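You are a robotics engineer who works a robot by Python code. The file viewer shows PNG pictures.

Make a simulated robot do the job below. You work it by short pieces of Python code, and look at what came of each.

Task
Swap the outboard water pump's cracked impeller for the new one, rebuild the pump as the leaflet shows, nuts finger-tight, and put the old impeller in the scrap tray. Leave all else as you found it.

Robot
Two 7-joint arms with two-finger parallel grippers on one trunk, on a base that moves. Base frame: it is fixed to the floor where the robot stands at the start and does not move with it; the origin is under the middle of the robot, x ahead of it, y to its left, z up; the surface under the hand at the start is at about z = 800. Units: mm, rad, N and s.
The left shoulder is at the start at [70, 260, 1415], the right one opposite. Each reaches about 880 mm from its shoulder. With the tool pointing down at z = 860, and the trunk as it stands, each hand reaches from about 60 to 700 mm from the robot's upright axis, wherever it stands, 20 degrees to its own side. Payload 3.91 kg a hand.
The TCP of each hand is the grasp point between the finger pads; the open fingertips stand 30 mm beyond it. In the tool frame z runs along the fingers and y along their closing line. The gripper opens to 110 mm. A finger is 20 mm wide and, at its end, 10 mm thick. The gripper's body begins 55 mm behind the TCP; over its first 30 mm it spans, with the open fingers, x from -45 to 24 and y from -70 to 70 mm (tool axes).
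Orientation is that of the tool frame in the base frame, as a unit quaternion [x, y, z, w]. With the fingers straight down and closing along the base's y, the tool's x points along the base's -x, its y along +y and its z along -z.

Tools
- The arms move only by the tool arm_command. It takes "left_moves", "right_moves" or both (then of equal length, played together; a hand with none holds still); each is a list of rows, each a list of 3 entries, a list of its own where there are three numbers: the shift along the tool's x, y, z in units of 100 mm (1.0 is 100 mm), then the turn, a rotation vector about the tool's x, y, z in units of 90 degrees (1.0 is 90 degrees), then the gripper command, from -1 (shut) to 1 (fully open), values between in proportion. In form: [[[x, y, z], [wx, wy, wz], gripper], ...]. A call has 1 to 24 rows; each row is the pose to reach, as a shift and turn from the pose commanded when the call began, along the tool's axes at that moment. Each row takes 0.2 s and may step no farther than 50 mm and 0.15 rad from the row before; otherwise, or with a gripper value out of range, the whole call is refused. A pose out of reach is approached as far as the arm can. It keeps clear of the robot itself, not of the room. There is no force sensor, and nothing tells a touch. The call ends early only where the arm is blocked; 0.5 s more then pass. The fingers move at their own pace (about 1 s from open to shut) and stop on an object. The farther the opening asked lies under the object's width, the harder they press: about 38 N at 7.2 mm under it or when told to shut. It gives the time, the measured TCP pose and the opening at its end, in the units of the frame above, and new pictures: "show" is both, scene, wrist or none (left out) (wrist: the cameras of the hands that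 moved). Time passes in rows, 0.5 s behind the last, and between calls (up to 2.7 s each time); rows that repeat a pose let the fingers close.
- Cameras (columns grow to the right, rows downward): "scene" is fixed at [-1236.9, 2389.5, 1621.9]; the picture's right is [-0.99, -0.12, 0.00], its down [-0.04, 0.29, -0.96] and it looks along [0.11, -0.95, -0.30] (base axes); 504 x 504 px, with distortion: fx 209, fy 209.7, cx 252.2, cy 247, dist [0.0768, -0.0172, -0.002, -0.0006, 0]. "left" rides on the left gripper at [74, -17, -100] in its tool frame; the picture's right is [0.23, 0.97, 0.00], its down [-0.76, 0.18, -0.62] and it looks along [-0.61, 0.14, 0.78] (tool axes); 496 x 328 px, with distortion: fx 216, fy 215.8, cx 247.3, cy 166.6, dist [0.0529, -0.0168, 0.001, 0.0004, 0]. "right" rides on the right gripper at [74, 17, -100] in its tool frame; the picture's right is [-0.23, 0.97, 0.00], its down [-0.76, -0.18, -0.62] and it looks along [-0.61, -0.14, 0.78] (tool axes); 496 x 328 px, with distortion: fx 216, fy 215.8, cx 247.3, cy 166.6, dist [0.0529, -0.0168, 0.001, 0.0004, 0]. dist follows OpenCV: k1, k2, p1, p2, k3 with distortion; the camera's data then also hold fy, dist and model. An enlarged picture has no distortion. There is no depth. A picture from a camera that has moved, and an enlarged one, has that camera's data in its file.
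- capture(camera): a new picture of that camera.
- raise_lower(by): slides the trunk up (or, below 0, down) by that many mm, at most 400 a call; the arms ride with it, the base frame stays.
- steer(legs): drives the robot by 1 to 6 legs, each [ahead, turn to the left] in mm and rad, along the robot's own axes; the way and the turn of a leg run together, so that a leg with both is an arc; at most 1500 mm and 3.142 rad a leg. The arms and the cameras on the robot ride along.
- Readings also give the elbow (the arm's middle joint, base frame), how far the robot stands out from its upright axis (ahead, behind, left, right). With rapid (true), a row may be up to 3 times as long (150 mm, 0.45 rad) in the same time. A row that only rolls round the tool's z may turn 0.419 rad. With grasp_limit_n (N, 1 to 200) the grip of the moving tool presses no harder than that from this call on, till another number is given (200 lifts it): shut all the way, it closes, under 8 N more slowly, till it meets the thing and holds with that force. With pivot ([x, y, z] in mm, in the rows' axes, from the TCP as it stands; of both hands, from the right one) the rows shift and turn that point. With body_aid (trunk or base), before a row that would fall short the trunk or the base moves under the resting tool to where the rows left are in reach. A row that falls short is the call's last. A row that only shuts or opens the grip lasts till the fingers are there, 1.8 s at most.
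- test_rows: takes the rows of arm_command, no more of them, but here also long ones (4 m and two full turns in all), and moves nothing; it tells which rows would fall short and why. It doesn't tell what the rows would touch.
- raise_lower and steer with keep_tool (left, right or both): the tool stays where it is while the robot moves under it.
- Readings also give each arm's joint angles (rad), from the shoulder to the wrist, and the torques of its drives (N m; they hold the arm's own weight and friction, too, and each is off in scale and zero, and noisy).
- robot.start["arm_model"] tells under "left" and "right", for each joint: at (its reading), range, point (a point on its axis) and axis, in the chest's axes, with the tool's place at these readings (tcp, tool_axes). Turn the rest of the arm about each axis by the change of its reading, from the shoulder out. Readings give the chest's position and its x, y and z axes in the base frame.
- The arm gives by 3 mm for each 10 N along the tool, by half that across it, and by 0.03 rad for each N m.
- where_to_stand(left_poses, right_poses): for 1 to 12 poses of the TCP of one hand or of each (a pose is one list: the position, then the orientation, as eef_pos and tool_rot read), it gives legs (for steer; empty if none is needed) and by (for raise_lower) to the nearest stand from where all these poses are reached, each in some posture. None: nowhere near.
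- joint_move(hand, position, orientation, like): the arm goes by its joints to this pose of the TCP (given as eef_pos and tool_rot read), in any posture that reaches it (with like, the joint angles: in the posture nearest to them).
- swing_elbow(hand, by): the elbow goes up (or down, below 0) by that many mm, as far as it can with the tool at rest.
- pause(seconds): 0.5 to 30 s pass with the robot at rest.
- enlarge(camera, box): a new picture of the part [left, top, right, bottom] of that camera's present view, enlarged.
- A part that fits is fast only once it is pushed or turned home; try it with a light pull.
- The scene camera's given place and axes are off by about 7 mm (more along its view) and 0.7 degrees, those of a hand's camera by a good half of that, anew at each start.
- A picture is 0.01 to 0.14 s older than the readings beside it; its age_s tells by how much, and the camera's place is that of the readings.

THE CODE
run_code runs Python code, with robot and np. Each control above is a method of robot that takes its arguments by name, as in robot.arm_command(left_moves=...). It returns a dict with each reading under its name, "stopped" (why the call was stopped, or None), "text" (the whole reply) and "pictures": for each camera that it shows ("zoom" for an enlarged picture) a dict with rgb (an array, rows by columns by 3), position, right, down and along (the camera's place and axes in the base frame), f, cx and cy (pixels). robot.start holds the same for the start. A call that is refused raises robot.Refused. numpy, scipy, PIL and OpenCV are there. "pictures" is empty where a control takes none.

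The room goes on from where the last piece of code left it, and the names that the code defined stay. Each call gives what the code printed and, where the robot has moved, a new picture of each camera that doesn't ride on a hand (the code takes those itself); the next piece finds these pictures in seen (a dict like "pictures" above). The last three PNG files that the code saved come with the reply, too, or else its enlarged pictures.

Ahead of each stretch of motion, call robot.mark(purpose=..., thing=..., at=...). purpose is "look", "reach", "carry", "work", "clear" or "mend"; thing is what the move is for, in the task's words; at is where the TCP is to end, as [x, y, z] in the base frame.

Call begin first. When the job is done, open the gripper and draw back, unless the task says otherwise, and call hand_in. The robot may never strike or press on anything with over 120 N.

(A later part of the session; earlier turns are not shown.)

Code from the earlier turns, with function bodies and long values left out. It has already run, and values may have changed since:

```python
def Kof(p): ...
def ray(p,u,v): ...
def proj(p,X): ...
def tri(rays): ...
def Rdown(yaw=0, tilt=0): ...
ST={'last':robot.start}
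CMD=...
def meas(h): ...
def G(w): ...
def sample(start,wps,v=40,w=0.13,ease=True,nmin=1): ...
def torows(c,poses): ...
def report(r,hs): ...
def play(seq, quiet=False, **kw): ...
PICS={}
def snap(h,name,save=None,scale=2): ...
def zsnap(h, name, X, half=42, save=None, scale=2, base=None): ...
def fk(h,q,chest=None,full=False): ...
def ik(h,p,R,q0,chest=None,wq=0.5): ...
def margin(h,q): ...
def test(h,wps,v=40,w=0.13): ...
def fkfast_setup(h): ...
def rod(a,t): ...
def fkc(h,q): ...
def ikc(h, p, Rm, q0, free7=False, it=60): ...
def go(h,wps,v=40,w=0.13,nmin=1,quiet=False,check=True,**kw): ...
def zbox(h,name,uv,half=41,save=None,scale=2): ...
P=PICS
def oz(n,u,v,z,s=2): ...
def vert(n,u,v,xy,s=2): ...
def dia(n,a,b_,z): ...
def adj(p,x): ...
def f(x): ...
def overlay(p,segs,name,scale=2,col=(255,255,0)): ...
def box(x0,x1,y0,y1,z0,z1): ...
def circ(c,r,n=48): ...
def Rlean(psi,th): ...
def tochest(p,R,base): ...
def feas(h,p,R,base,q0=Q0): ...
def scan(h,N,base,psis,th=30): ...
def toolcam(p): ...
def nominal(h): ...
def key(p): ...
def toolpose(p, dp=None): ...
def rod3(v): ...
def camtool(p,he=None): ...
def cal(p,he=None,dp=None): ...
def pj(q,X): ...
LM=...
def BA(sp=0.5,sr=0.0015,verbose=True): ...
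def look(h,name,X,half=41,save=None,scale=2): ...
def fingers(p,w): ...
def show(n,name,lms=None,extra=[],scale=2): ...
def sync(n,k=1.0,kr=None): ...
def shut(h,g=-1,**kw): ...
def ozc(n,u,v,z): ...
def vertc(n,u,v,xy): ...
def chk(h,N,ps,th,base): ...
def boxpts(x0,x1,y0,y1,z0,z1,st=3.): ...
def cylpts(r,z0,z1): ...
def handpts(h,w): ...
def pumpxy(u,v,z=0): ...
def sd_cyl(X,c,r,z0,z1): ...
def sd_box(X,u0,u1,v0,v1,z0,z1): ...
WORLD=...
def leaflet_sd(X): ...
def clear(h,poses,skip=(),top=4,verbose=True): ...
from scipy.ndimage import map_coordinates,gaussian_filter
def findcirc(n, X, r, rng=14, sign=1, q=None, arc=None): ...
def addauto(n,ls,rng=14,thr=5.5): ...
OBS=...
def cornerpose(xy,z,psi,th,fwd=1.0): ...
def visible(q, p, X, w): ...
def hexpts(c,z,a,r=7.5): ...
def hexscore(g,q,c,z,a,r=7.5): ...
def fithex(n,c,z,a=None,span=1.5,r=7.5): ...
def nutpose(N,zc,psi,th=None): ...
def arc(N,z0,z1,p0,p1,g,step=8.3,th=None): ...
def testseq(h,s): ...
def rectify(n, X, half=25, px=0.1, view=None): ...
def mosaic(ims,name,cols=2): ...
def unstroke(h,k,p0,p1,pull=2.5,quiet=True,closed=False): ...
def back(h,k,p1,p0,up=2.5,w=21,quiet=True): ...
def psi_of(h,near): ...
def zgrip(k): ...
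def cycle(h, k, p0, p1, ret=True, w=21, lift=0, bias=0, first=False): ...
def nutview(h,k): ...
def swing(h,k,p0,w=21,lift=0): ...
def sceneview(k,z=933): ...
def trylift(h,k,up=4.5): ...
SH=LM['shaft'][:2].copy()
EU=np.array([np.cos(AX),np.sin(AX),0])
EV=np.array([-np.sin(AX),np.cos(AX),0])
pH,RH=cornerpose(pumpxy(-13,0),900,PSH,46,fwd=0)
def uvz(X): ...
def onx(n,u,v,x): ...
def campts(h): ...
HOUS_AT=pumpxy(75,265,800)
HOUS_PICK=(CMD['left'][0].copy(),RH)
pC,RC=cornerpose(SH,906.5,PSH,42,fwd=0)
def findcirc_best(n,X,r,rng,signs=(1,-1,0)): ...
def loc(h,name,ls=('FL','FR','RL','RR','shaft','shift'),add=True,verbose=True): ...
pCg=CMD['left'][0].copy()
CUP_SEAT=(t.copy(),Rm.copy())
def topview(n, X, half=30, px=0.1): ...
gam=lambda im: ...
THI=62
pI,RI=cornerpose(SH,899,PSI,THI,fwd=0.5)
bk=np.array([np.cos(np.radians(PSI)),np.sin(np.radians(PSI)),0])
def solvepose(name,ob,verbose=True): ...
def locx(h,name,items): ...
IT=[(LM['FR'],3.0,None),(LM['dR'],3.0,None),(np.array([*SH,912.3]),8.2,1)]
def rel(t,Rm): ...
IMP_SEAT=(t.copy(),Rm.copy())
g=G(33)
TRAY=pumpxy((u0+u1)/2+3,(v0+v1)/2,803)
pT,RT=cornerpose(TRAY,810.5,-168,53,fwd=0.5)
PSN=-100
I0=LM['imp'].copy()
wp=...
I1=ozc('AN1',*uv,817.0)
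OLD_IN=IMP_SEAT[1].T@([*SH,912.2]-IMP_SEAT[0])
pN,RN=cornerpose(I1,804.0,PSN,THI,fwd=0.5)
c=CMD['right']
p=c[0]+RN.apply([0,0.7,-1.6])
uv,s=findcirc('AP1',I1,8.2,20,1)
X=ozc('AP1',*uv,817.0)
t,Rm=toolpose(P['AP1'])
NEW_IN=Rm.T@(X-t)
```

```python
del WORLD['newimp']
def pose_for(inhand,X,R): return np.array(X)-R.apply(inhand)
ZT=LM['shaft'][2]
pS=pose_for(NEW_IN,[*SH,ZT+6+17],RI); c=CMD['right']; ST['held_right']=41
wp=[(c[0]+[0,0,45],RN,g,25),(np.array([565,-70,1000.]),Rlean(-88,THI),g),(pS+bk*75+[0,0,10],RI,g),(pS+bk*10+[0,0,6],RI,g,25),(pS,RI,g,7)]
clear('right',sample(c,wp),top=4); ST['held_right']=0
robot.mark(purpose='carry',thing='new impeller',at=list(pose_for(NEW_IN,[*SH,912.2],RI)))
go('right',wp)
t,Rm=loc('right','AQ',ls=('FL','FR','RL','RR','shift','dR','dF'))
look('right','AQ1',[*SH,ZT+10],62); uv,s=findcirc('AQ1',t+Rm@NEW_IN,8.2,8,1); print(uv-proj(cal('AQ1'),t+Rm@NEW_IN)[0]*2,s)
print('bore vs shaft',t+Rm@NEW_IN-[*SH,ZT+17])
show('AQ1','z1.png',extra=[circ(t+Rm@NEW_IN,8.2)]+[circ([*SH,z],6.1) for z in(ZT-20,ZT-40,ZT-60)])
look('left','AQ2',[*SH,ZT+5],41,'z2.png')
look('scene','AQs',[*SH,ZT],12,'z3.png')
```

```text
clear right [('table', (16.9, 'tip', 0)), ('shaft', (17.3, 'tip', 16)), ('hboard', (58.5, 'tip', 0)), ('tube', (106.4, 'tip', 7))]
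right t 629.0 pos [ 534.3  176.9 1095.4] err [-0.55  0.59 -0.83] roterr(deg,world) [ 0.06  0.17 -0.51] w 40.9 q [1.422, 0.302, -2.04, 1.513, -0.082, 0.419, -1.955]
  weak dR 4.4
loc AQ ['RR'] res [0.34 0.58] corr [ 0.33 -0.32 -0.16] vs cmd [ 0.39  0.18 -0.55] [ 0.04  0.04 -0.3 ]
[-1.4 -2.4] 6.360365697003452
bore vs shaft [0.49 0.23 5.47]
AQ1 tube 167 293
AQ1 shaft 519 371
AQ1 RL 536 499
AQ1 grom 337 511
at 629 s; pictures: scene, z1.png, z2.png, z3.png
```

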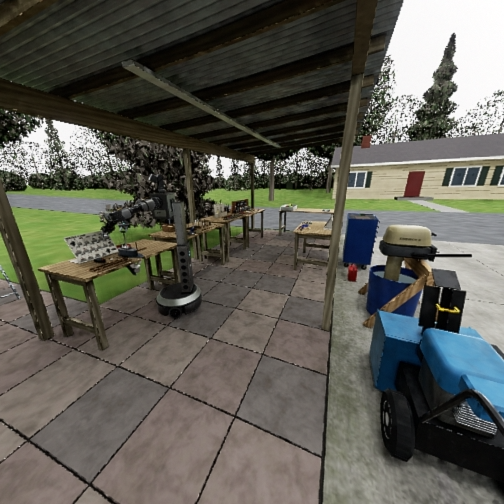

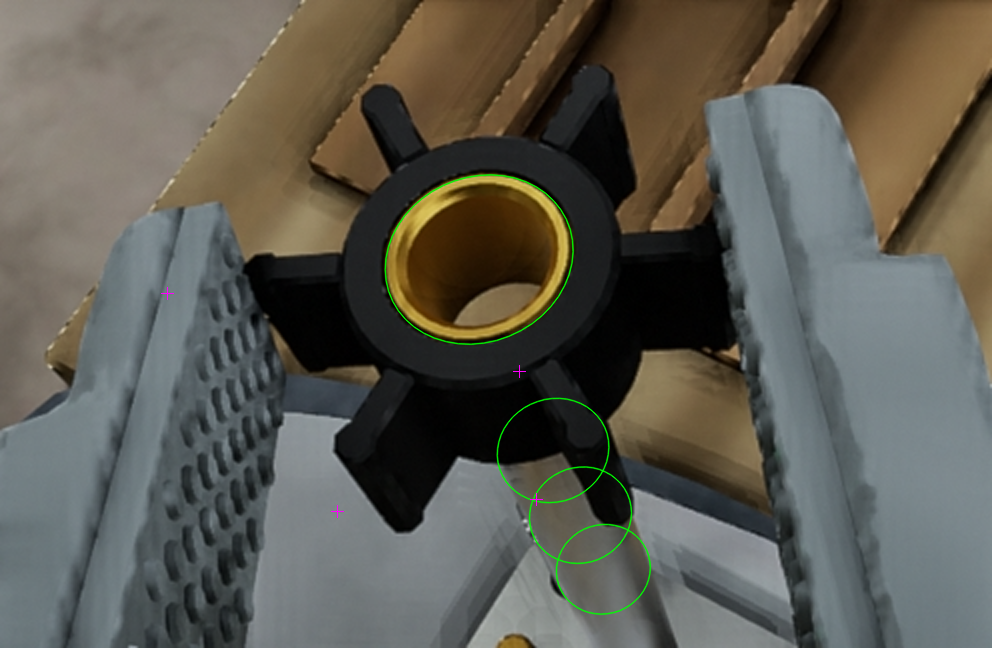

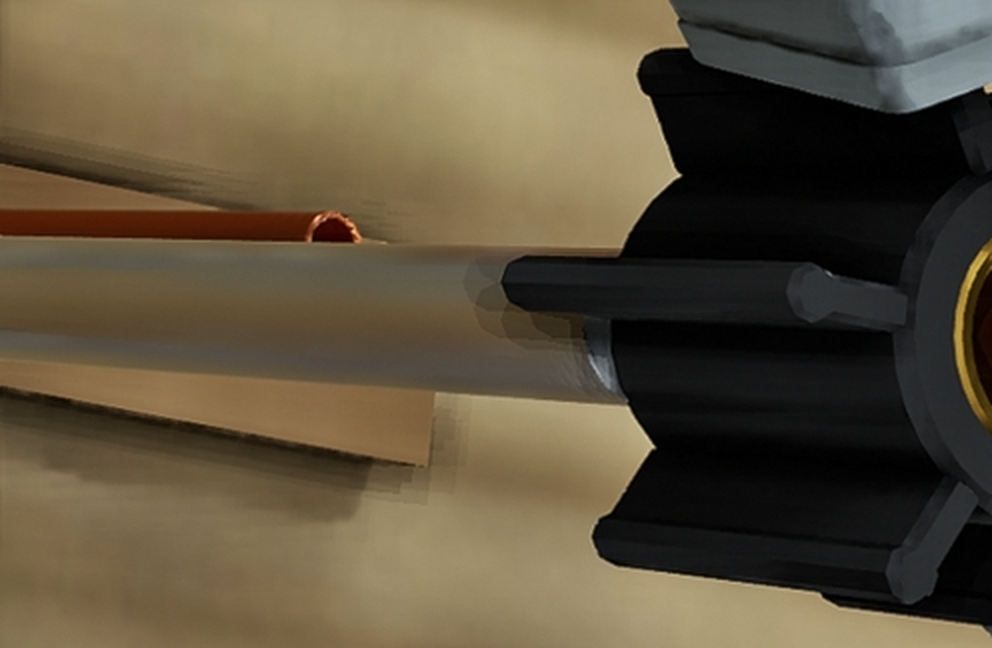

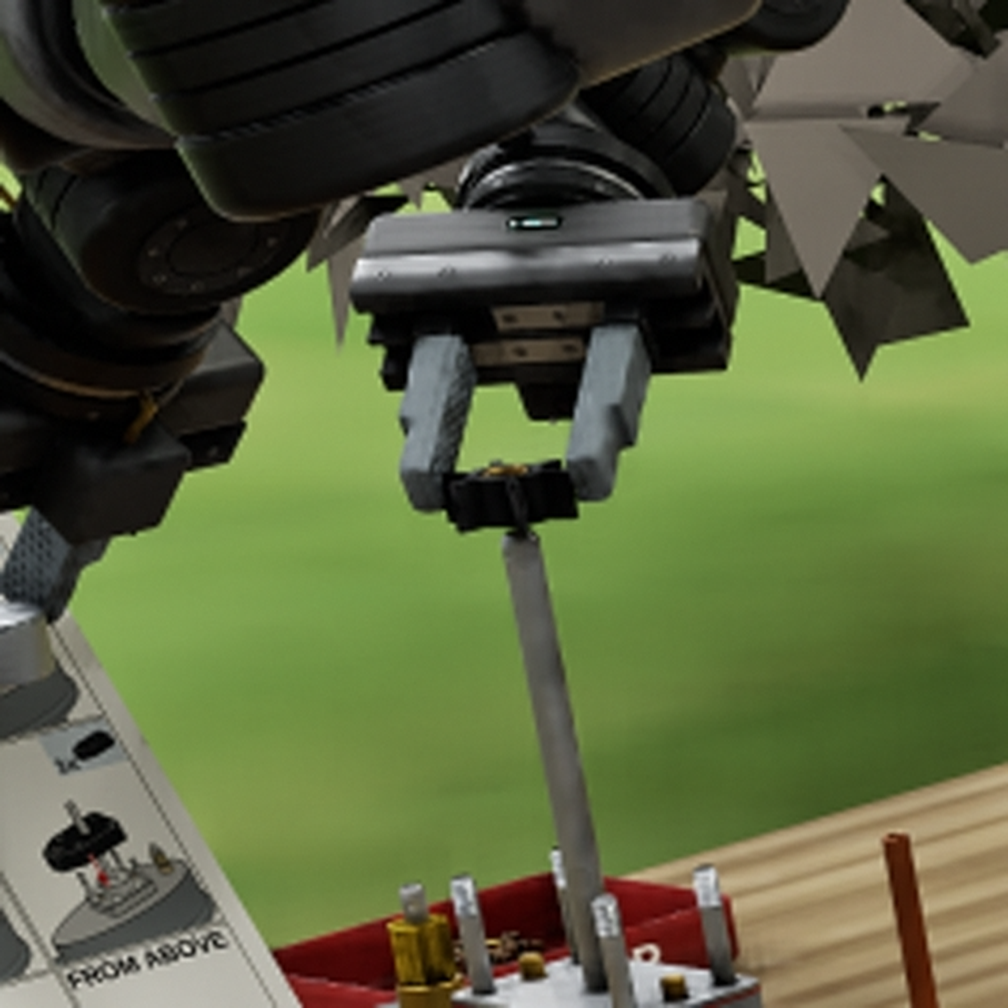

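```python
c=CMD['right']; p=c[0]+[-0.4,-0.2,0]
robot.mark(purpose='work',thing='new impeller',at=list(pose_for(NEW_IN,[*SH,912.2],RI)))
print(ST['last']['right_joint torques'])
go('right',[(p+[0,0,-14],RI,g)],v=3.5); print(ST['last']['right_joint torques'])
look('right','AR1',[*SH,ZT+5],50,'z1.png')
```

```text
[25.95, 1.58, 10.65, 1.77, 1.1, 0.34, 0.07]
right t 630.5 pos [ 536.   176.3 1082.6] err [1.55 0.19 0.37] roterr(deg,world) [ 0.06  0.17 -0.51] w 40.9 q [1.398, 0.295, -2.047, 1.489, -0.073, 0.426, -1.972]
[25.73, 1.63, 10.57, 0.93, 1.17, 0.42, 0.03]
at 631 s; pictures: scene, z1.png
```

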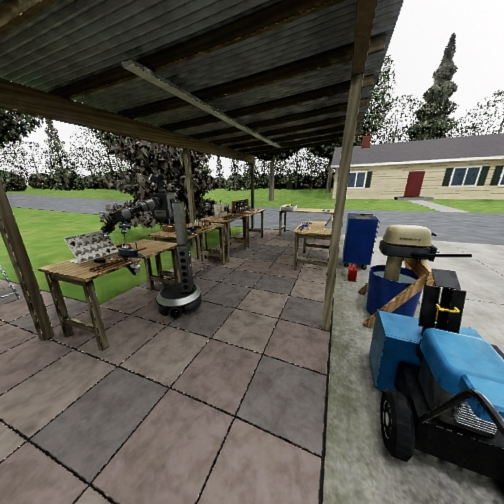

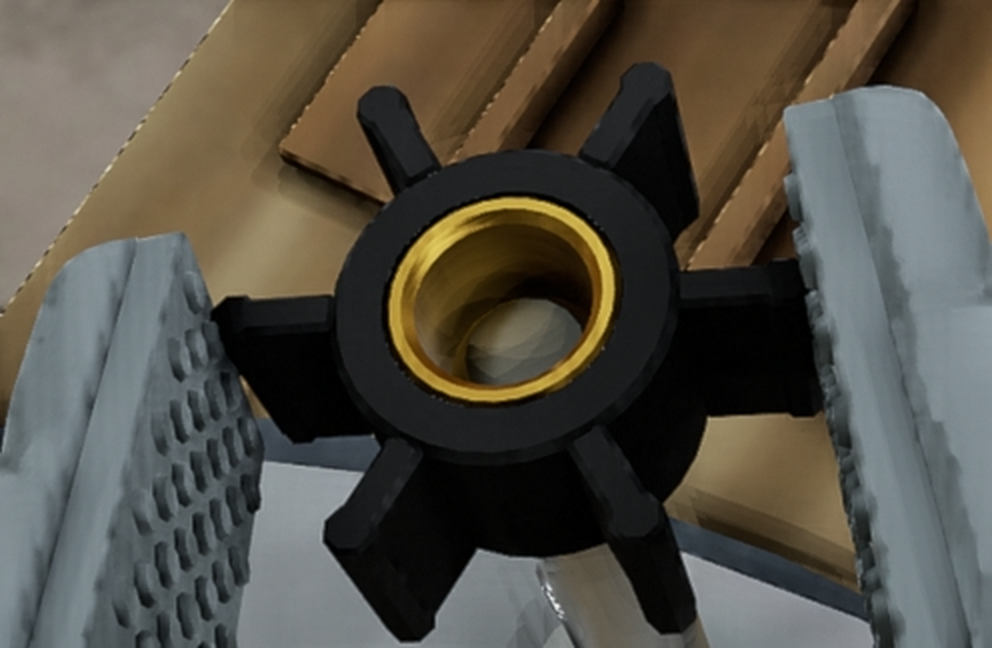

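```python
pSeat=pose_for(NEW_IN,[*SH,912.1],RI)+[-0.7,0,0]
go('right',[(pSeat+[0,0,52],RI,g,18),(pSeat+[0,0,3],RI,g,8)]); print(ST['last']['right_joint torques'])
t,Rm=locx('right','AS',IT[:2]); print('top centre',t+Rm@NEW_IN-[*SH,0])
play({'right':[(pSeat+[0,0,z],RI,g) for z in(1,-1,-2.5,-3.5)]}); print(ST['last']['right_joint torques'])
t,Rm=locx('right','AT',IT[:2]); print('top centre',t+Rm@NEW_IN-[*SH,0])
look('right','AT1',[*SH,912],60); show('AT1','z1.png',lms=[],extra=[circ([*SH,912.2],8.2),circ([*SH,912.2],12.4),circ([*SH,895],12.4)])
look('scene','ATs',[*SH,910],12,'z2.png')
```

```text
right t 633.6 pos [534.9 176.2 924.2] err [ 0.75 -0.11 -0.58] roterr(deg,world) [ 0.17  0.22 -0.39] w 40.9 q [1.087, 0.131, -2.108, 0.99, 0.023, 0.63, -2.136]
[25.16, -1.05, 8.3, 1.9, 0.98, 0.35, 0.13]
   0 [506.84 321.2 ] 5.7 [  7.2 -11. ]
   1 [510.2  329.33] 5.3 [ 6.2 -4. ]
res [ 0.01  0.68 -0.29 -0.78] corr [-0.15 -0.55  0.18] vs cmd [ 0.4  -0.05  0.39]
top centre [ -0.24   0.02 915.58]
right t 634.6 pos [534.  176.6 923. ] err [-0.15  0.29  4.72] roterr(deg,world) [ 0.35  0.22 -0.33] w 40.9 q [1.077, 0.124, -2.107, 0.965, 0.028, 0.646, -2.138]
[20.47, 0.07, 4.03, 0.54, -0.45, -0.16, -0.04]
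   0 [515.4  320.16] 5.6 [ 5.8 -7.8]
   1 [502.94 327.09] 6.5 [ 8.  -0.6]
res [ 0.42  0.72 -0.96 -0.98] corr [-0.09 -0.5   0.5 ] vs cmd [ 0.84 -0.05  4.33]
top centre [  0.22   0.06 913.09]
at 635 s; pictures: scene, z1.png, z2.png
```

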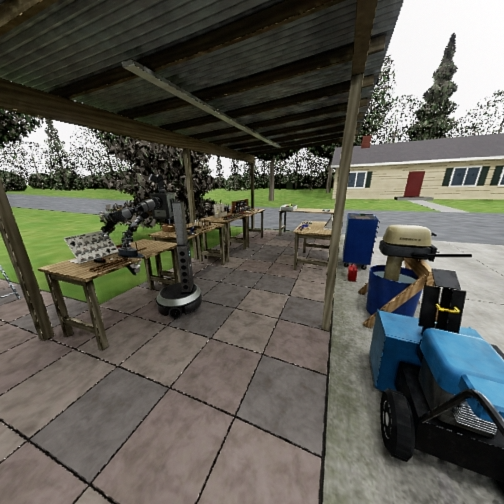

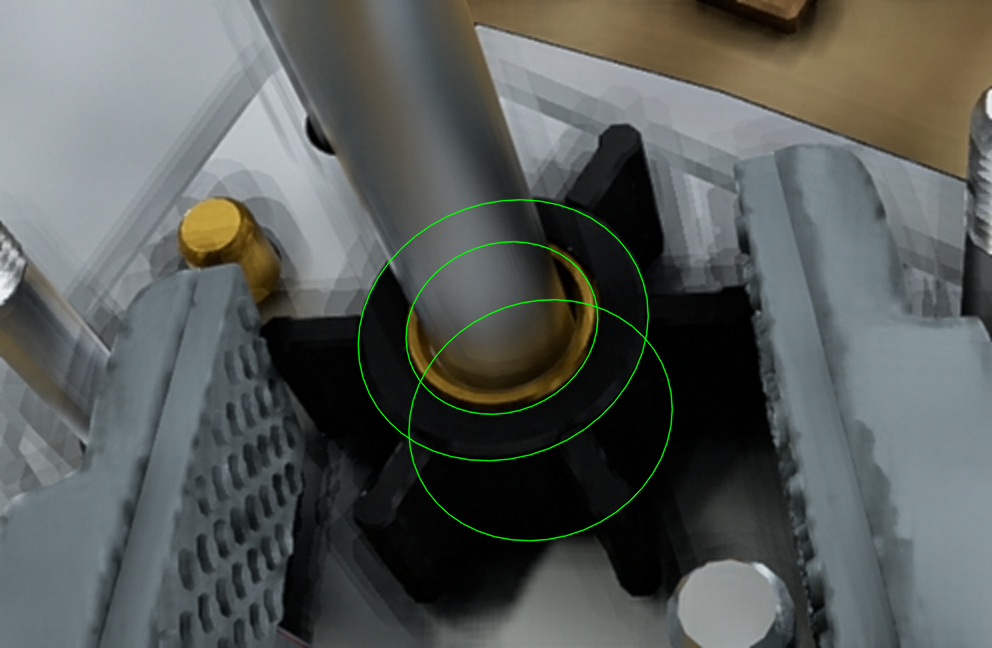

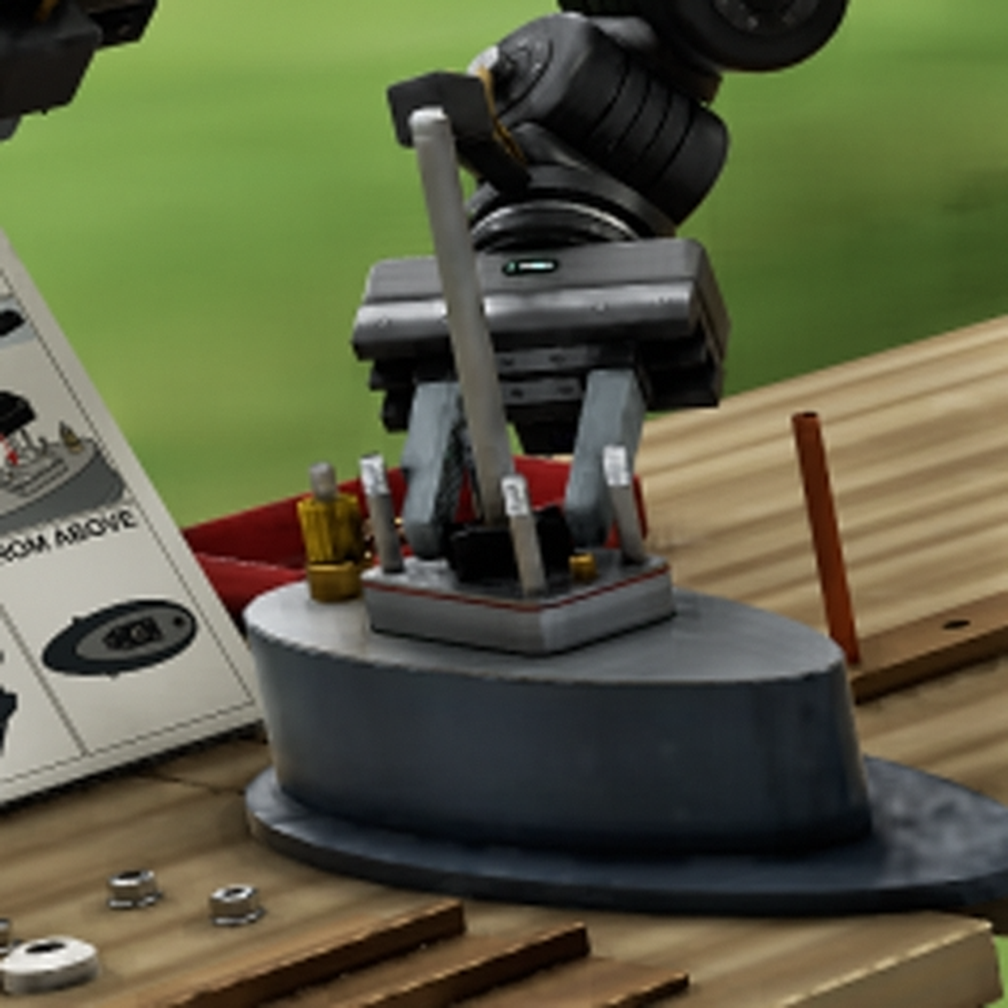

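```python
def fitz(n,r,z0,sign=1,span=3,arc=None):
    q=cal(n); g_=gaussian_filter(PICS[n]['rgb'].astype(float).mean(2),0.6); out=[]
    for z in np.arange(z0-span,z0+span,0.1):
        a=proj(q,circ([*SH,z],r-0.25,73))-0.25; b_=proj(q,circ([*SH,z],r+0.25,73))-0.25
        d=(map_coordinates(g_,[a[:,1],a[:,0]],order=1)-map_coordinates(g_,[b_[:,1],b_[:,0]],order=1))*sign
        out.append(((np.sign(d)*np.sqrt(abs(d))).mean(),z))
    return max(out)
look('right','AT_2',np.array([*SH,912.3]),41)
ob=[]
for i,(X,r_,sg) in enumerate(IT[:2]):
    uv,s=findcirc_best('AJ_%d'%i,X,r_,20); ob.append(('AJ_%d'%i,X,*uv))
t,Rm=solvepose('AJ_0',ob); print('old',t,fitz('AJ_2',8.1,912.5))
print('new',toolpose(P['AT_2'])[0],fitz('AT_2',8.1,912.5))
mosaic([gam(rectify('AGs',[*SH,905],25)),gam(rectify('ATs',[*SH,905],25))],'z1.png')
mosaic([gam(topview('AJ_2',[*SH,912.2],25)),gam(topview('AT_2',[*SH,912.2],25))],'z2.png')
```

```text
res [-0.69  0.51  0.64 -0.64] corr [-0.55 -0.33 -0.07] vs cmd [0.48 0.72 3.78]
old [534.63 177.03 922.07] (np.float64(5.9269618519561895), np.float64(913.1000000000008))
new [534.98 176.26 922.61] (np.float64(5.0032063171583685), np.float64(913.3000000000009))
at 635 s; pictures: z1.png, z2.png
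```

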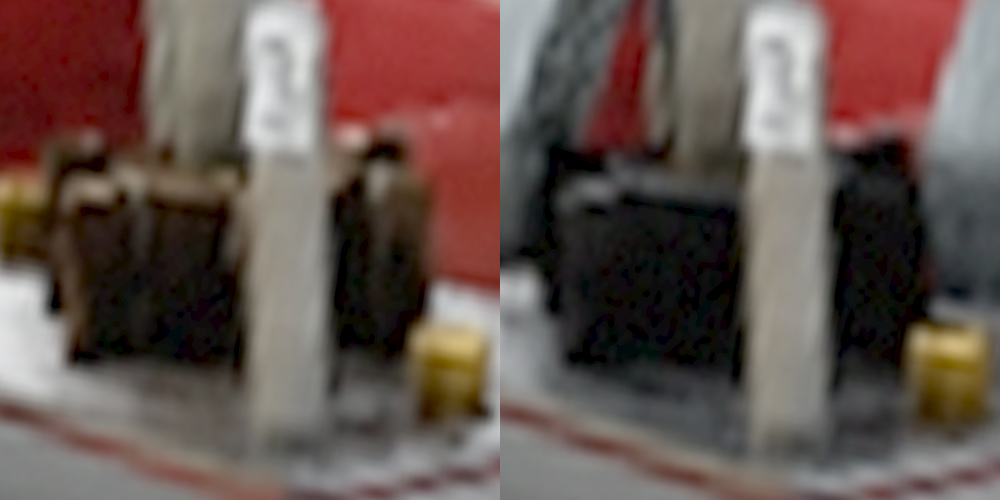

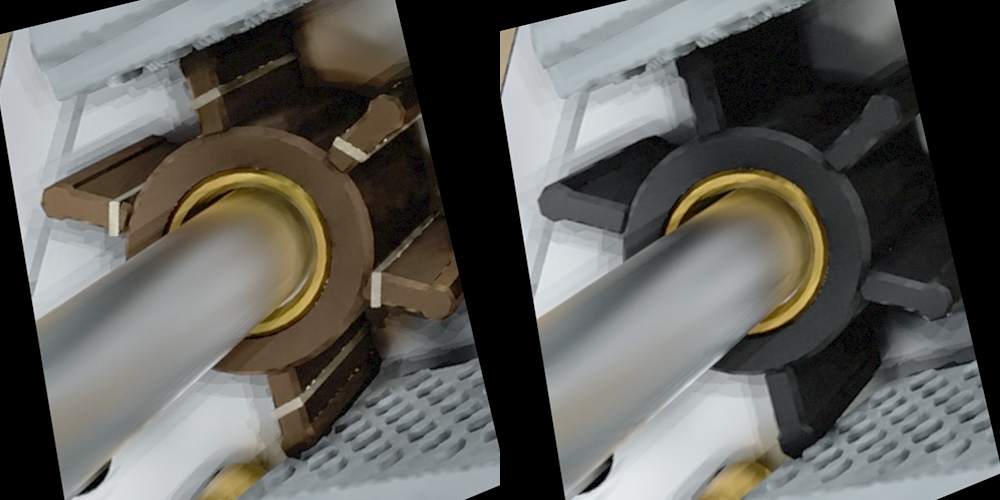

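```python
play({'right':[(pSeat+[0,0,-5.5],RI,g),(pSeat+[0,0,-6],RI,g)]}); print(ST['last']['right_joint torques'])
robot.mark(purpose='clear',thing='new impeller',at=list(pSeat+bk*150+[0,0,70]))
p=pSeat+[0.2,0,0.8]
play({'right':[(pSeat+[0,0,-2],RI,g),(p,RI,g),(p,RI,G(45.5))]})
WORLD['imp']=('c',SH,21.2,890,912.2)
c=CMD['right']; pW=np.array([594,39,984.]); RW=Rlean(-108,45)
wp=[(p+[0,0,46],RI,G(45.5),9),(p+bk*45+[0,0,58],RI,G(44),25),(pW,RW,G(24))]
clear('right',sample(c,wp),top=4)
go('right',wp)
t,Rm=loc('right','AU',ls=('FL','FR','RL','RR','shift'))
look('right','AU1',[*SH,905],41,'z1.png')
print(fitz('AU1',8.1,912.5),fitz('AG1',8.1,912.5))
```

```text
right t 635.1 pos [534.  176.6 922.9] err [-0.15  0.29  7.12] roterr(deg,world) [ 0.54  0.21 -0.26] w 40.9 q [1.073, 0.122, -2.105, 0.956, 0.03, 0.653, -2.14]
[17.43, 0.21, 3.4, -0.24, -1.19, -0.7, -0.03]
right t 636.1 pos [535.  175.8 923.7] err [ 0.65 -0.51  1.12] roterr(deg,world) [-0.03  0.28 -0.24] w 46.0 q [1.082, 0.127, -2.108, 0.976, 0.023, 0.639, -2.136]
clear right [('imp', (1.1, 'tip', 0)), ('FL', (1.6, 'tip', 0)), ('FR', (3.2, 'finger', 1)), ('RR', (3.2, 'tip', 0))]
right t 640.2 pos [593.6  38.6 984.3] err [-0.4 -0.4  0.3] roterr(deg,world) [ 0.13 -0.19 -0.31] w 23.7 q [1.29, 0.555, -2.084, 1.731, -0.113, -0.302, -1.749]
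  weak FL 3.9
loc AU ['FR', 'RL', 'RR', 'shift'] res [ 0.28 -0.44  0.66  0.51 -0.11 -0.24 -1.62 -0.1 ] corr [-0.56  0.71 -0.03] vs cmd [-0.25 -0.22  0.83] [ 0.26 -0.29 -0.09]
(np.float64(5.483499540026919), np.float64(912.9000000000008)) (np.float64(5.5782771969660505), np.float64(912.2000000000006))
at 640 s; pictures: scene, z1.png
```

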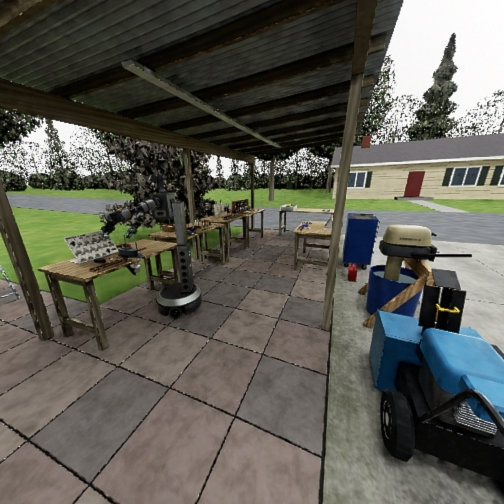

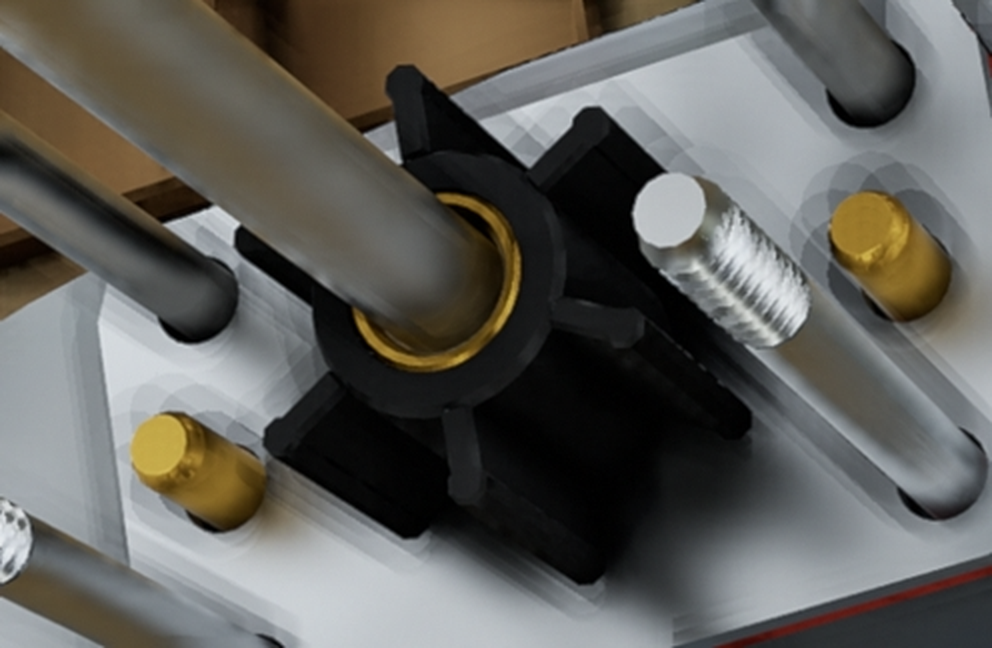

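```python
CUP_IN=CUP_SEAT[1].T@([*SH,915.1]-CUP_SEAT[0])
t,Rm=toolpose(P['AG0']); X=t+Rm@CUP_IN; uv,s=findcirc('AG0',X,7.2,8,0); print('cup slip px',uv-proj(cal('AG0'),X)[0]*2,s)
robot.mark(purpose='carry',thing='steel cup',at=list(pCg))
go('left',[(pCg+[0,0,186]+EV*60,RC,-1),(pCg+[0,0,182]+EV*4,RC,-1,25),(pCg+[0,0,154],RC,-1,10)])
t,Rm=toolpose(look('left','AV1',[*SH,1066],41)); X=t+Rm@CUP_IN
show('AV1','z1.png',lms=['shaft'],extra=[circ(X,7.2)])
uv,s=findcirc('AV1',X,7.2,8,0); Xc=ozc('AV1',*uv,X[2]); uv2,s2=findcirc_best('AV1',LM['shaft'],4.6,40); Xs=ozc('AV1',*uv2,ZT); print(uv,s,uv2,s2,'hole-shaft',Xc-Xs)
```

```text
cup slip px [1.4 0. ] 5.148798853542754
left t 642.6 pos [ 514.5  200.8 1089.7] err [0.68 0.01 0.21] roterr(deg,world) [0.01 0.05 0.21] w 46.6 q [1.274, 0.494, -1.63, 2.176, -1.121, -0.984, -0.641]
AV1 shaft 500 337
[520.31 311.5 ] 5.495481568941927 [507.73 322.77] 4.818620453353633 hole-shaft [-0.17  0.18  5.52]
at 643 s; pictures: scene, z1.png
```

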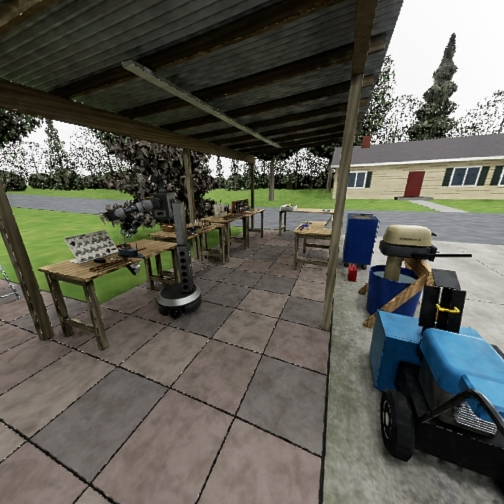

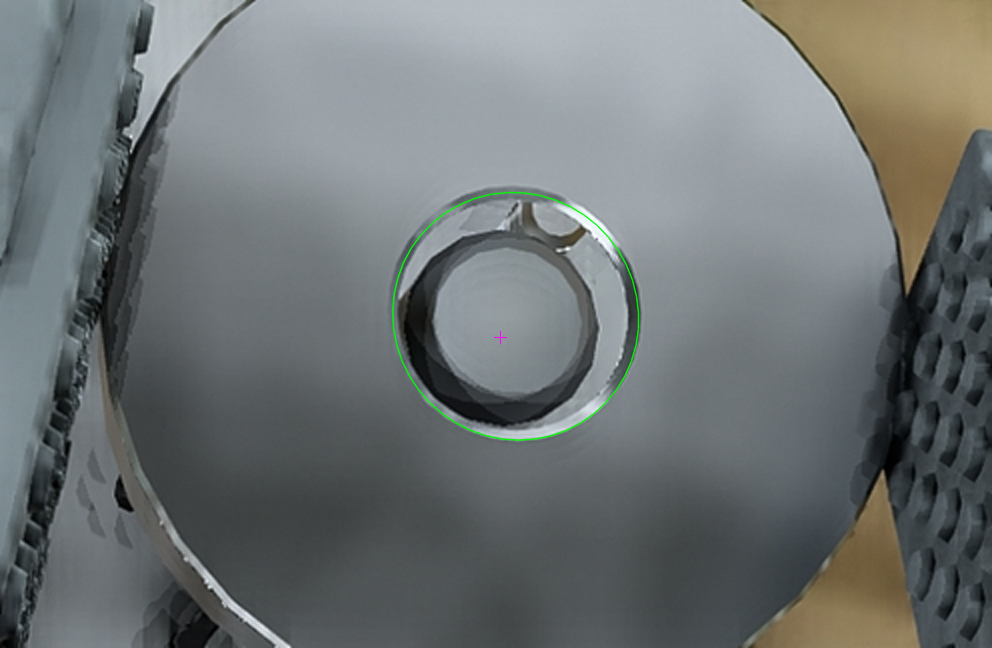

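```python
robot.mark(purpose='work',thing='steel cup',at=list(pCg))
go('left',[(pCg+[0,0,142],RC,-1,4),(pCg+[0,0,40],RC,-1,16),(pCg+[0,0,20],RC,-1,7)]); print(ST['last']['left_joint torques'])
t,Rm=loc('left','AW',ls=('FL','shift','RL','RR','dF')); X=t+Rm@CUP_IN; print('cup centre',X-[*SH,0])
look('left','AW1',X,60); show('AW1','z1.png',lms=[],extra=[circ(X,23.4),circ(X,7.2),circ([*SH,X[2]],6.1)])
look('right','AW2',[*SH,915],50); show('AW2','z2.png',lms=[],extra=[circ([*SH,X[2]],23.4),circ([*SH,X[2]-20],23.4)])
```

```text
left t 645.8 pos [514.  199.9 954.5] err [ 0.18 -0.89 -0.99] roterr(deg,world) [ 0.11 -0.07  0.26] w 46.6 q [0.977, 0.553, -1.806, 1.901, -0.183, -0.984, -1.539]
[15.63, 1.38, 6.67, 4.69, 0.82, -0.3, 0.06]
loc AW ['FL', 'shift', 'dF'] res [-1.65  0.28  0.33 -1.07  1.4   1.06] corr [-0.26  0.43  0.56] vs cmd [-1.19 -0.32 -0.78] [-0.04 -0.18  0.15]
cup centre [ -1.15   0.12 934.3 ]
at 646 s; pictures: scene, z1.png, z2.png
```

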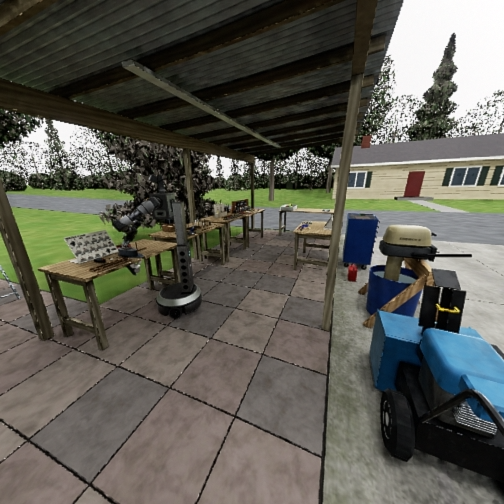

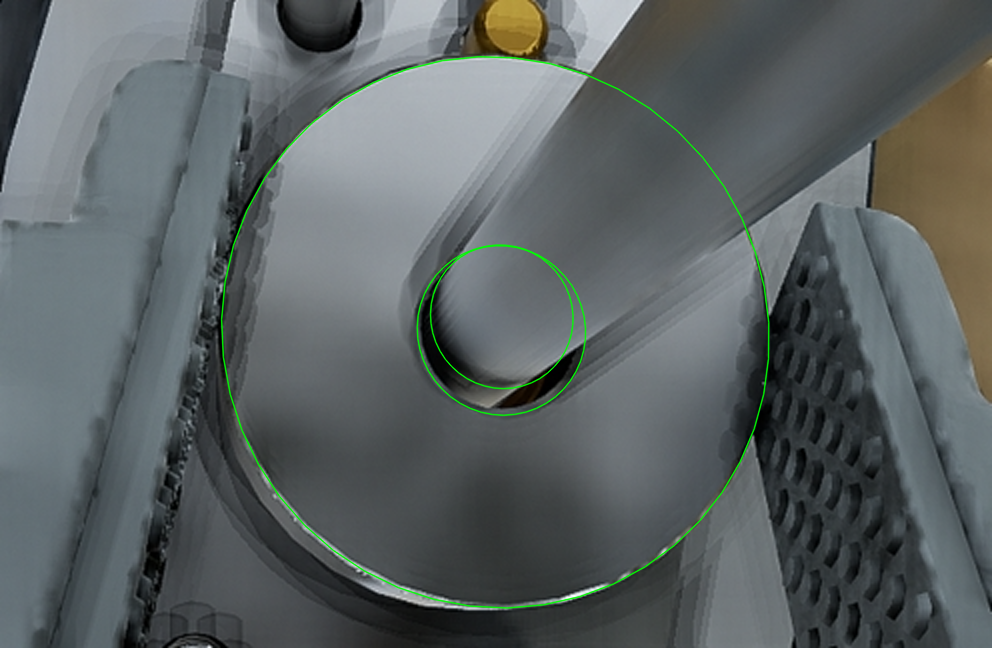

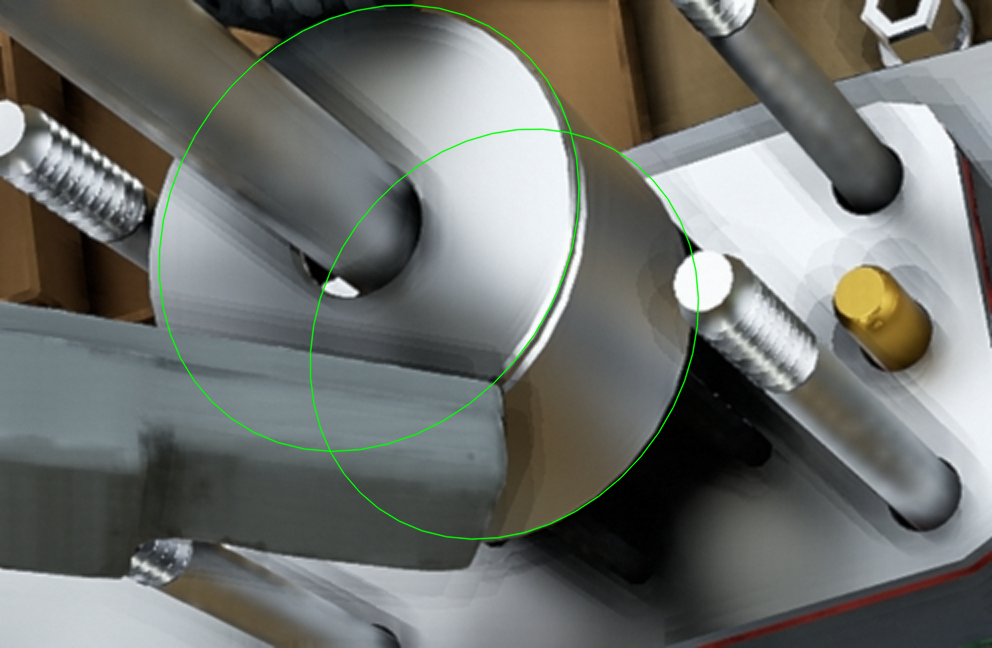

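```python
p=pCg+[0.9,-0.05,0]
play({'left':[(p+[0,0,z],RC,-1) for z in(20,19,17.5,15.5,13)]}); print(ST['last']['left_joint torques'])
t,Rm=loc('left','AX',ls=('FL','shift','dF')); X=t+Rm@CUP_IN; print('cup centre',X-[*SH,0])
look('right','AX2',[*SH,915],50); show('AX2','z2.png',lms=[],extra=[circ([*SH,X[2]],23.4),circ([*SH,X[2]-20],23.4)])
```

```text
left t 647.0 pos [514.3 202.4 950.6] err [-0.42  1.66  2.11] roterr(deg,world) [ 0.11 -0.07  0.26] w 46.6 q [0.97, 0.548, -1.813, 1.88, -0.166, -0.974, -1.552]
[16.15, -0.24, 7.13, 4.41, 1.37, -0.06, -0.02]
loc AX ['FL', 'shift', 'dF'] res [-0.71 -0.41 -0.75  1.45  2.37 -1.2 ] corr [ 0.13 -0.63 -0.46] vs cmd [-0.95  0.4   1.14] [ 0.05 -0.06  0.28]
cup centre [ -0.04   0.85 929.19]
at 647 s; pictures: scene, z2.png
```

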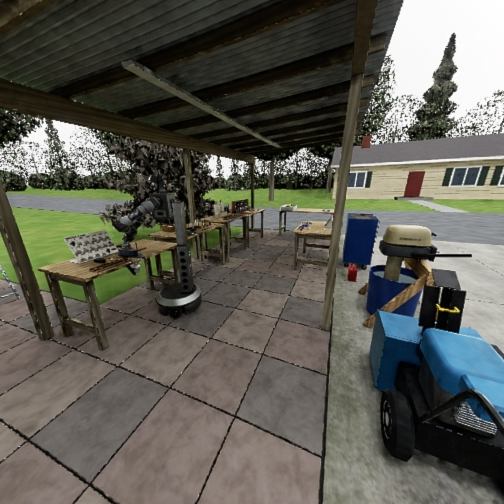

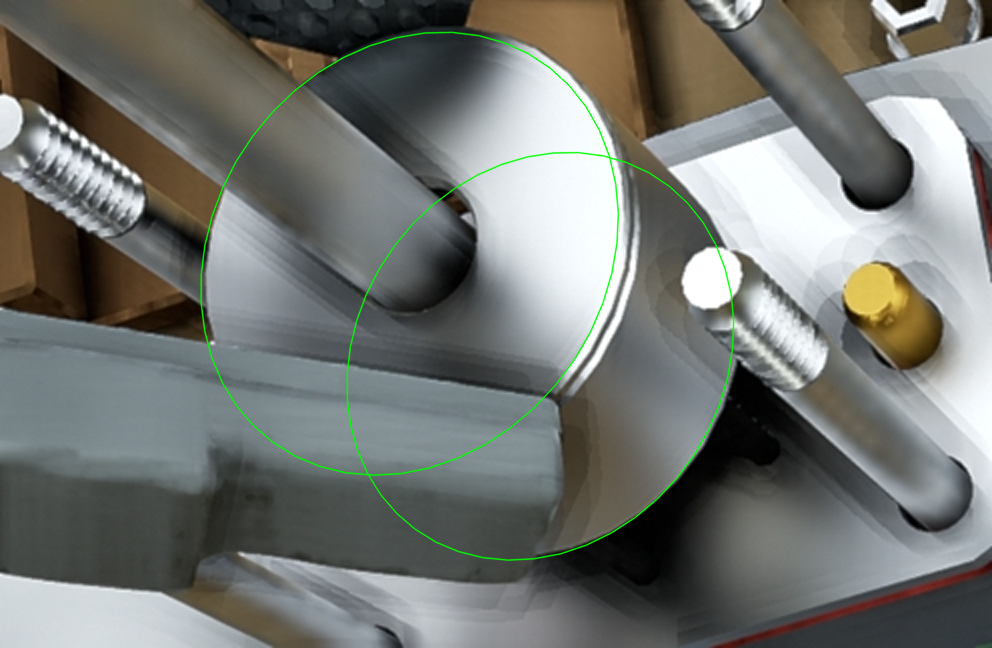

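```python
p=pCg+[0.6,-0.5,0]
play({'left':[(p+[0,0,z],RC,-1) for z in(10,7,4,1.5,-0.5,-2,-3.5)]}); print(ST['last']['left_joint torques'])
t,Rm=loc('left','AY',ls=('FL','shift','dF')); X=t+Rm@CUP_IN; print('cup centre',X-[*SH,0])
look('right','AY2',[*SH,915],50); show('AY2','z2.png',lms=[],extra=[circ([*SH,915.5],23.4),circ([*SH,895.3],23.4)])
look('scene','AYs',[*SH,910],12)
mosaic([gam(rectify('AAs',[*SH,908],32)),gam(rectify('AYs',[*SH,908],32))],'z1.png')
```

```text
left t 648.5 pos [516.5 200.  936.7] err [ 2.08 -0.29  4.71] roterr(deg,world) [-0.02 -0.21  0.21] w 46.6 q [0.953, 0.536, -1.84, 1.84, -0.093, -0.951, -1.6]
[12.31, -0.08, 4.11, 3.32, 0.17, 0.14, 0.06]
loc AY ['FL', 'shift', 'dF'] res [-1.76  0.77  0.26  0.45  1.73 -0.92] corr [-0.76  0.26 -0.43] vs cmd [-0.11  0.2   3.82] [ 0.09 -0.31  0.25]
cup centre [  0.59   0.21 915.42]
at 649 s; pictures: scene, z2.png, z1.png
```

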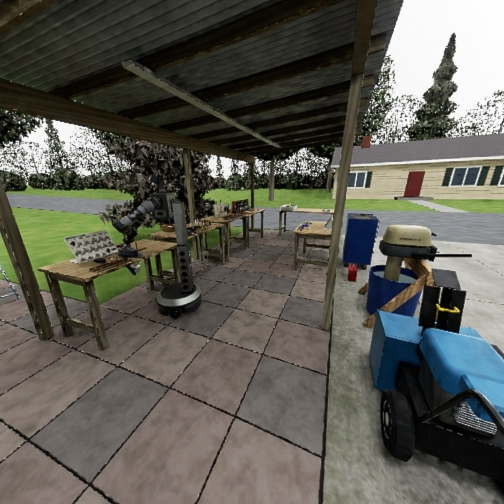

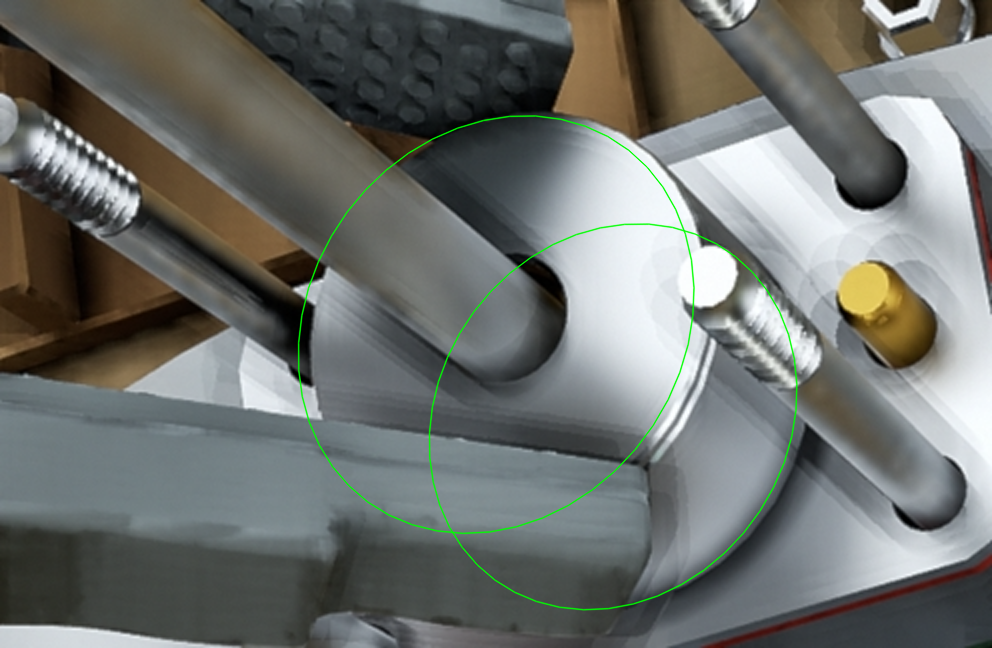

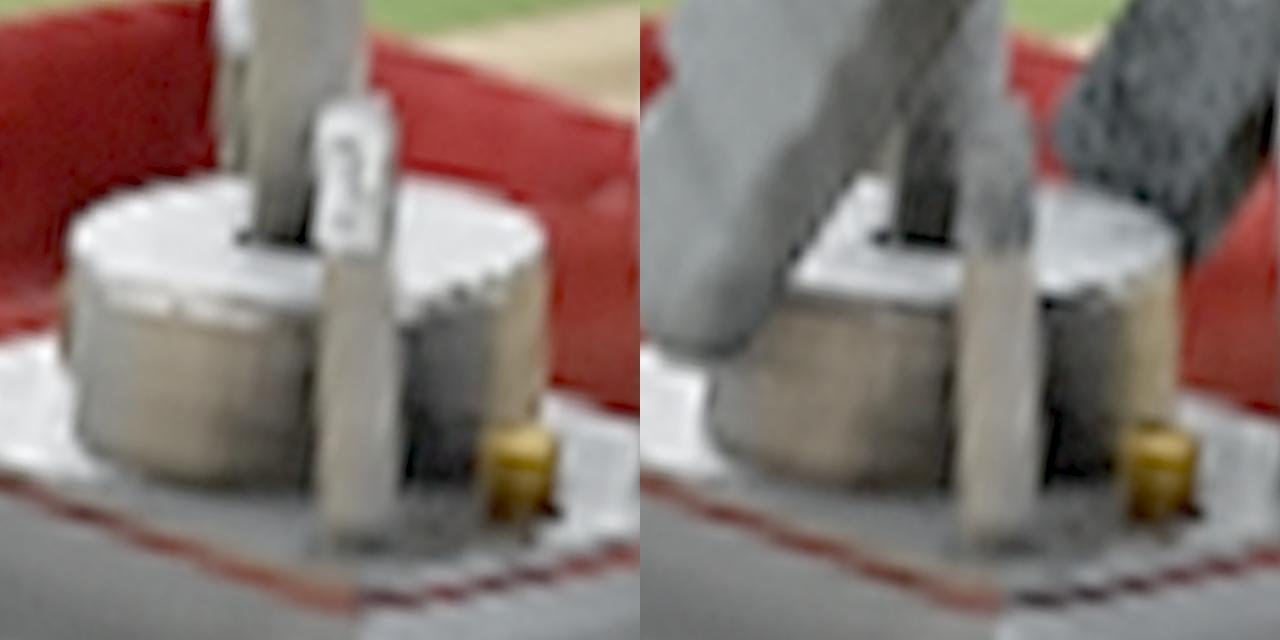

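```python
p=pCg+[-0.2,-0.4,0]
play({'left':[(p+[0,0,z],RC,-1) for z in(-1.5,0,0)]}); print(ST['last']['left_joint torques'])
t,Rm=loc('left','AZ',ls=('FL','shift','dF')); X=t+Rm@CUP_IN; print('cup centre',X-[*SH,0])
look('right','AZ2',[*SH,915],50); show('AZ2','z2.png',lms=[],extra=[circ([*SH,915.5],23.4),circ([*SH,895.3],23.4)])
look('left','AZ1',[*SH,915],60,'z1.png')
```

```text
left t 649.2 pos [514.3 199.5 936.8] err [ 0.68 -0.89  1.31] roterr(deg,world) [-0.   -0.06  0.22] w 46.6 q [0.953, 0.538, -1.84, 1.845, -0.096, -0.955, -1.597]
[15.85, -0.06, 6.56, 4.22, 1.02, -0.04, 0.05]
loc AZ ['FL', 'shift', 'dF'] res [-0.96  1.01 -0.85 -0.47  2.37 -0.66] corr [-0.14  0.06  0.05] vs cmd [-0.7  -0.21  0.54] [ 0.08 -0.14  0.24]
cup centre [ -0.86  -0.11 915.6 ]
at 649 s; pictures: scene, z2.png, z1.png
```

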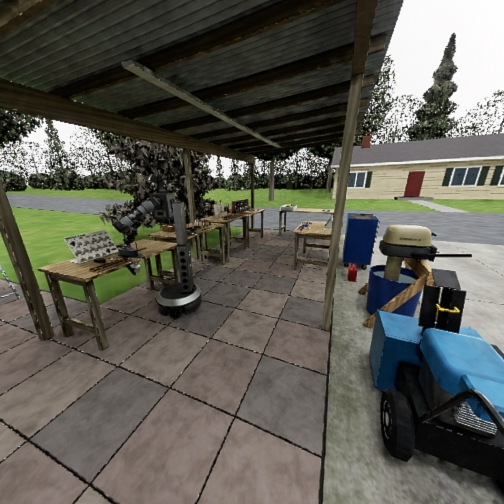

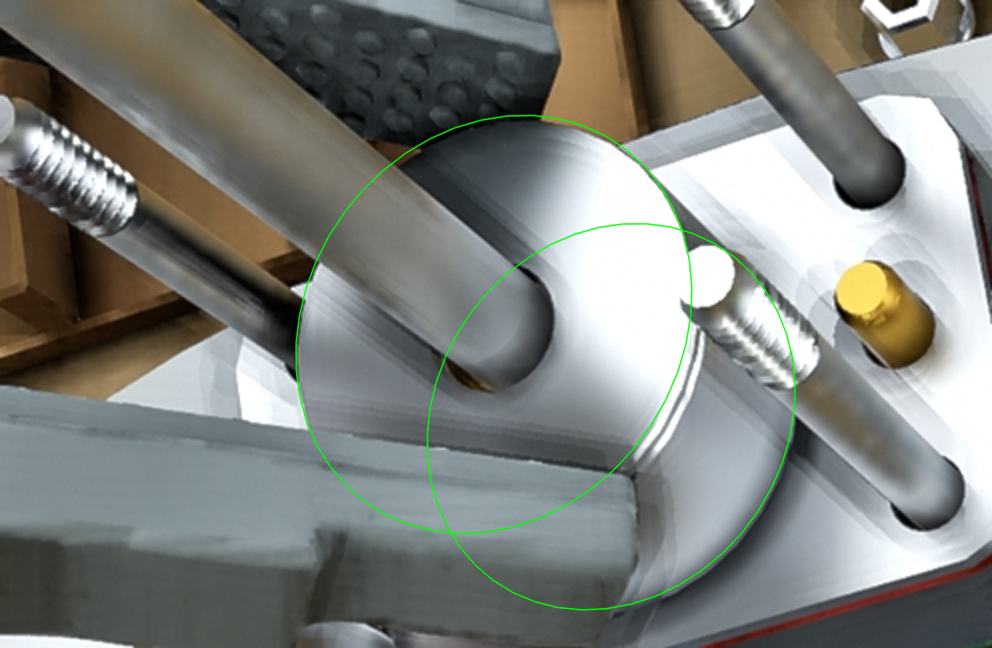

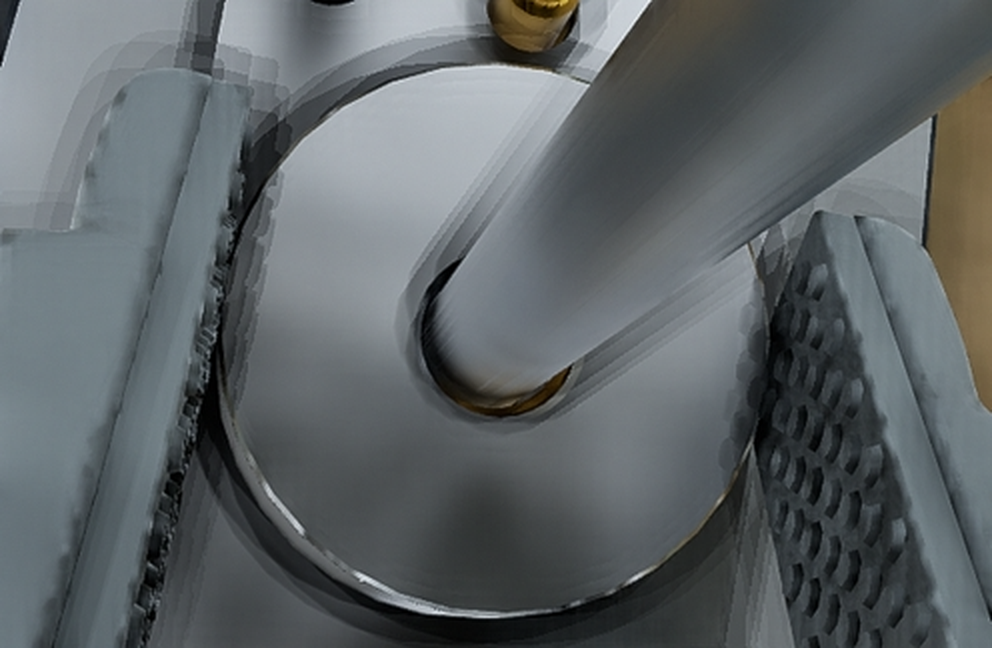

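```python
p=pCg+[0.25,-0.3,-0.8]
play({'left':[(p,RC,-1),(p,RC,-1),(p,RC,G(57))]})
WORLD['cup']=('c',SH,23.4,890,915.3)
c=CMD['left']; pHk,_=HOUS_PICK
wp=[(p+[0,0,42],RC,G(60),14),(p-EU*36+[0,0,60],RC,G(64),28),(p+EV*60-EU*46+[0,0,70],RC,G(70)),(pHk-EU*45-EV*40+[0,0,140],RH,G(76)),(pHk+[0,0,50],RH,G(76)),(pHk+[0,0,1.2],RH,G(72),14)]
clear('left',sample(c,wp),top=5)
robot.mark(purpose='reach',thing='pump housing',at=list(pHk))
go('left',wp)
look('right','BA2',[*SH,915],50); show('BA2','z2.png',lms=[],extra=[circ([*SH,915.5],23.4),circ([*SH,895.3],23.4)])
look('left','BA1',HOUS_AT+[0,0,30],100,'z1.png')
```

```text
left t 650.3 pos [514.3 200.2 935.7] err [ 0.23 -0.29  1.01] roterr(deg,world) [ 0.04 -0.06  0.11] w 56.7 q [0.951, 0.536, -1.84, 1.841, -0.096, -0.953, -1.599]
clear left [('cup', (5.2, 'tip', 0)), ('shaft', (5.6, 'cam', 0)), ('table', (6.5, 'tip', 17)), ('hous', (6.9, 'tip', 17)), ('imp', (7.4, 'tip', 0))]
left t 654.3 pos [641.6 441.8 834.2] err [ 1.51  0.82 -0.33] roterr(deg,world) [-0.18  0.19  0.16] w 72.2 q [0.869, 0.51, -1.717, 0.796, -0.01, 0.061, -1.777]
at 654 s; pictures: scene, z2.png, z1.png
```

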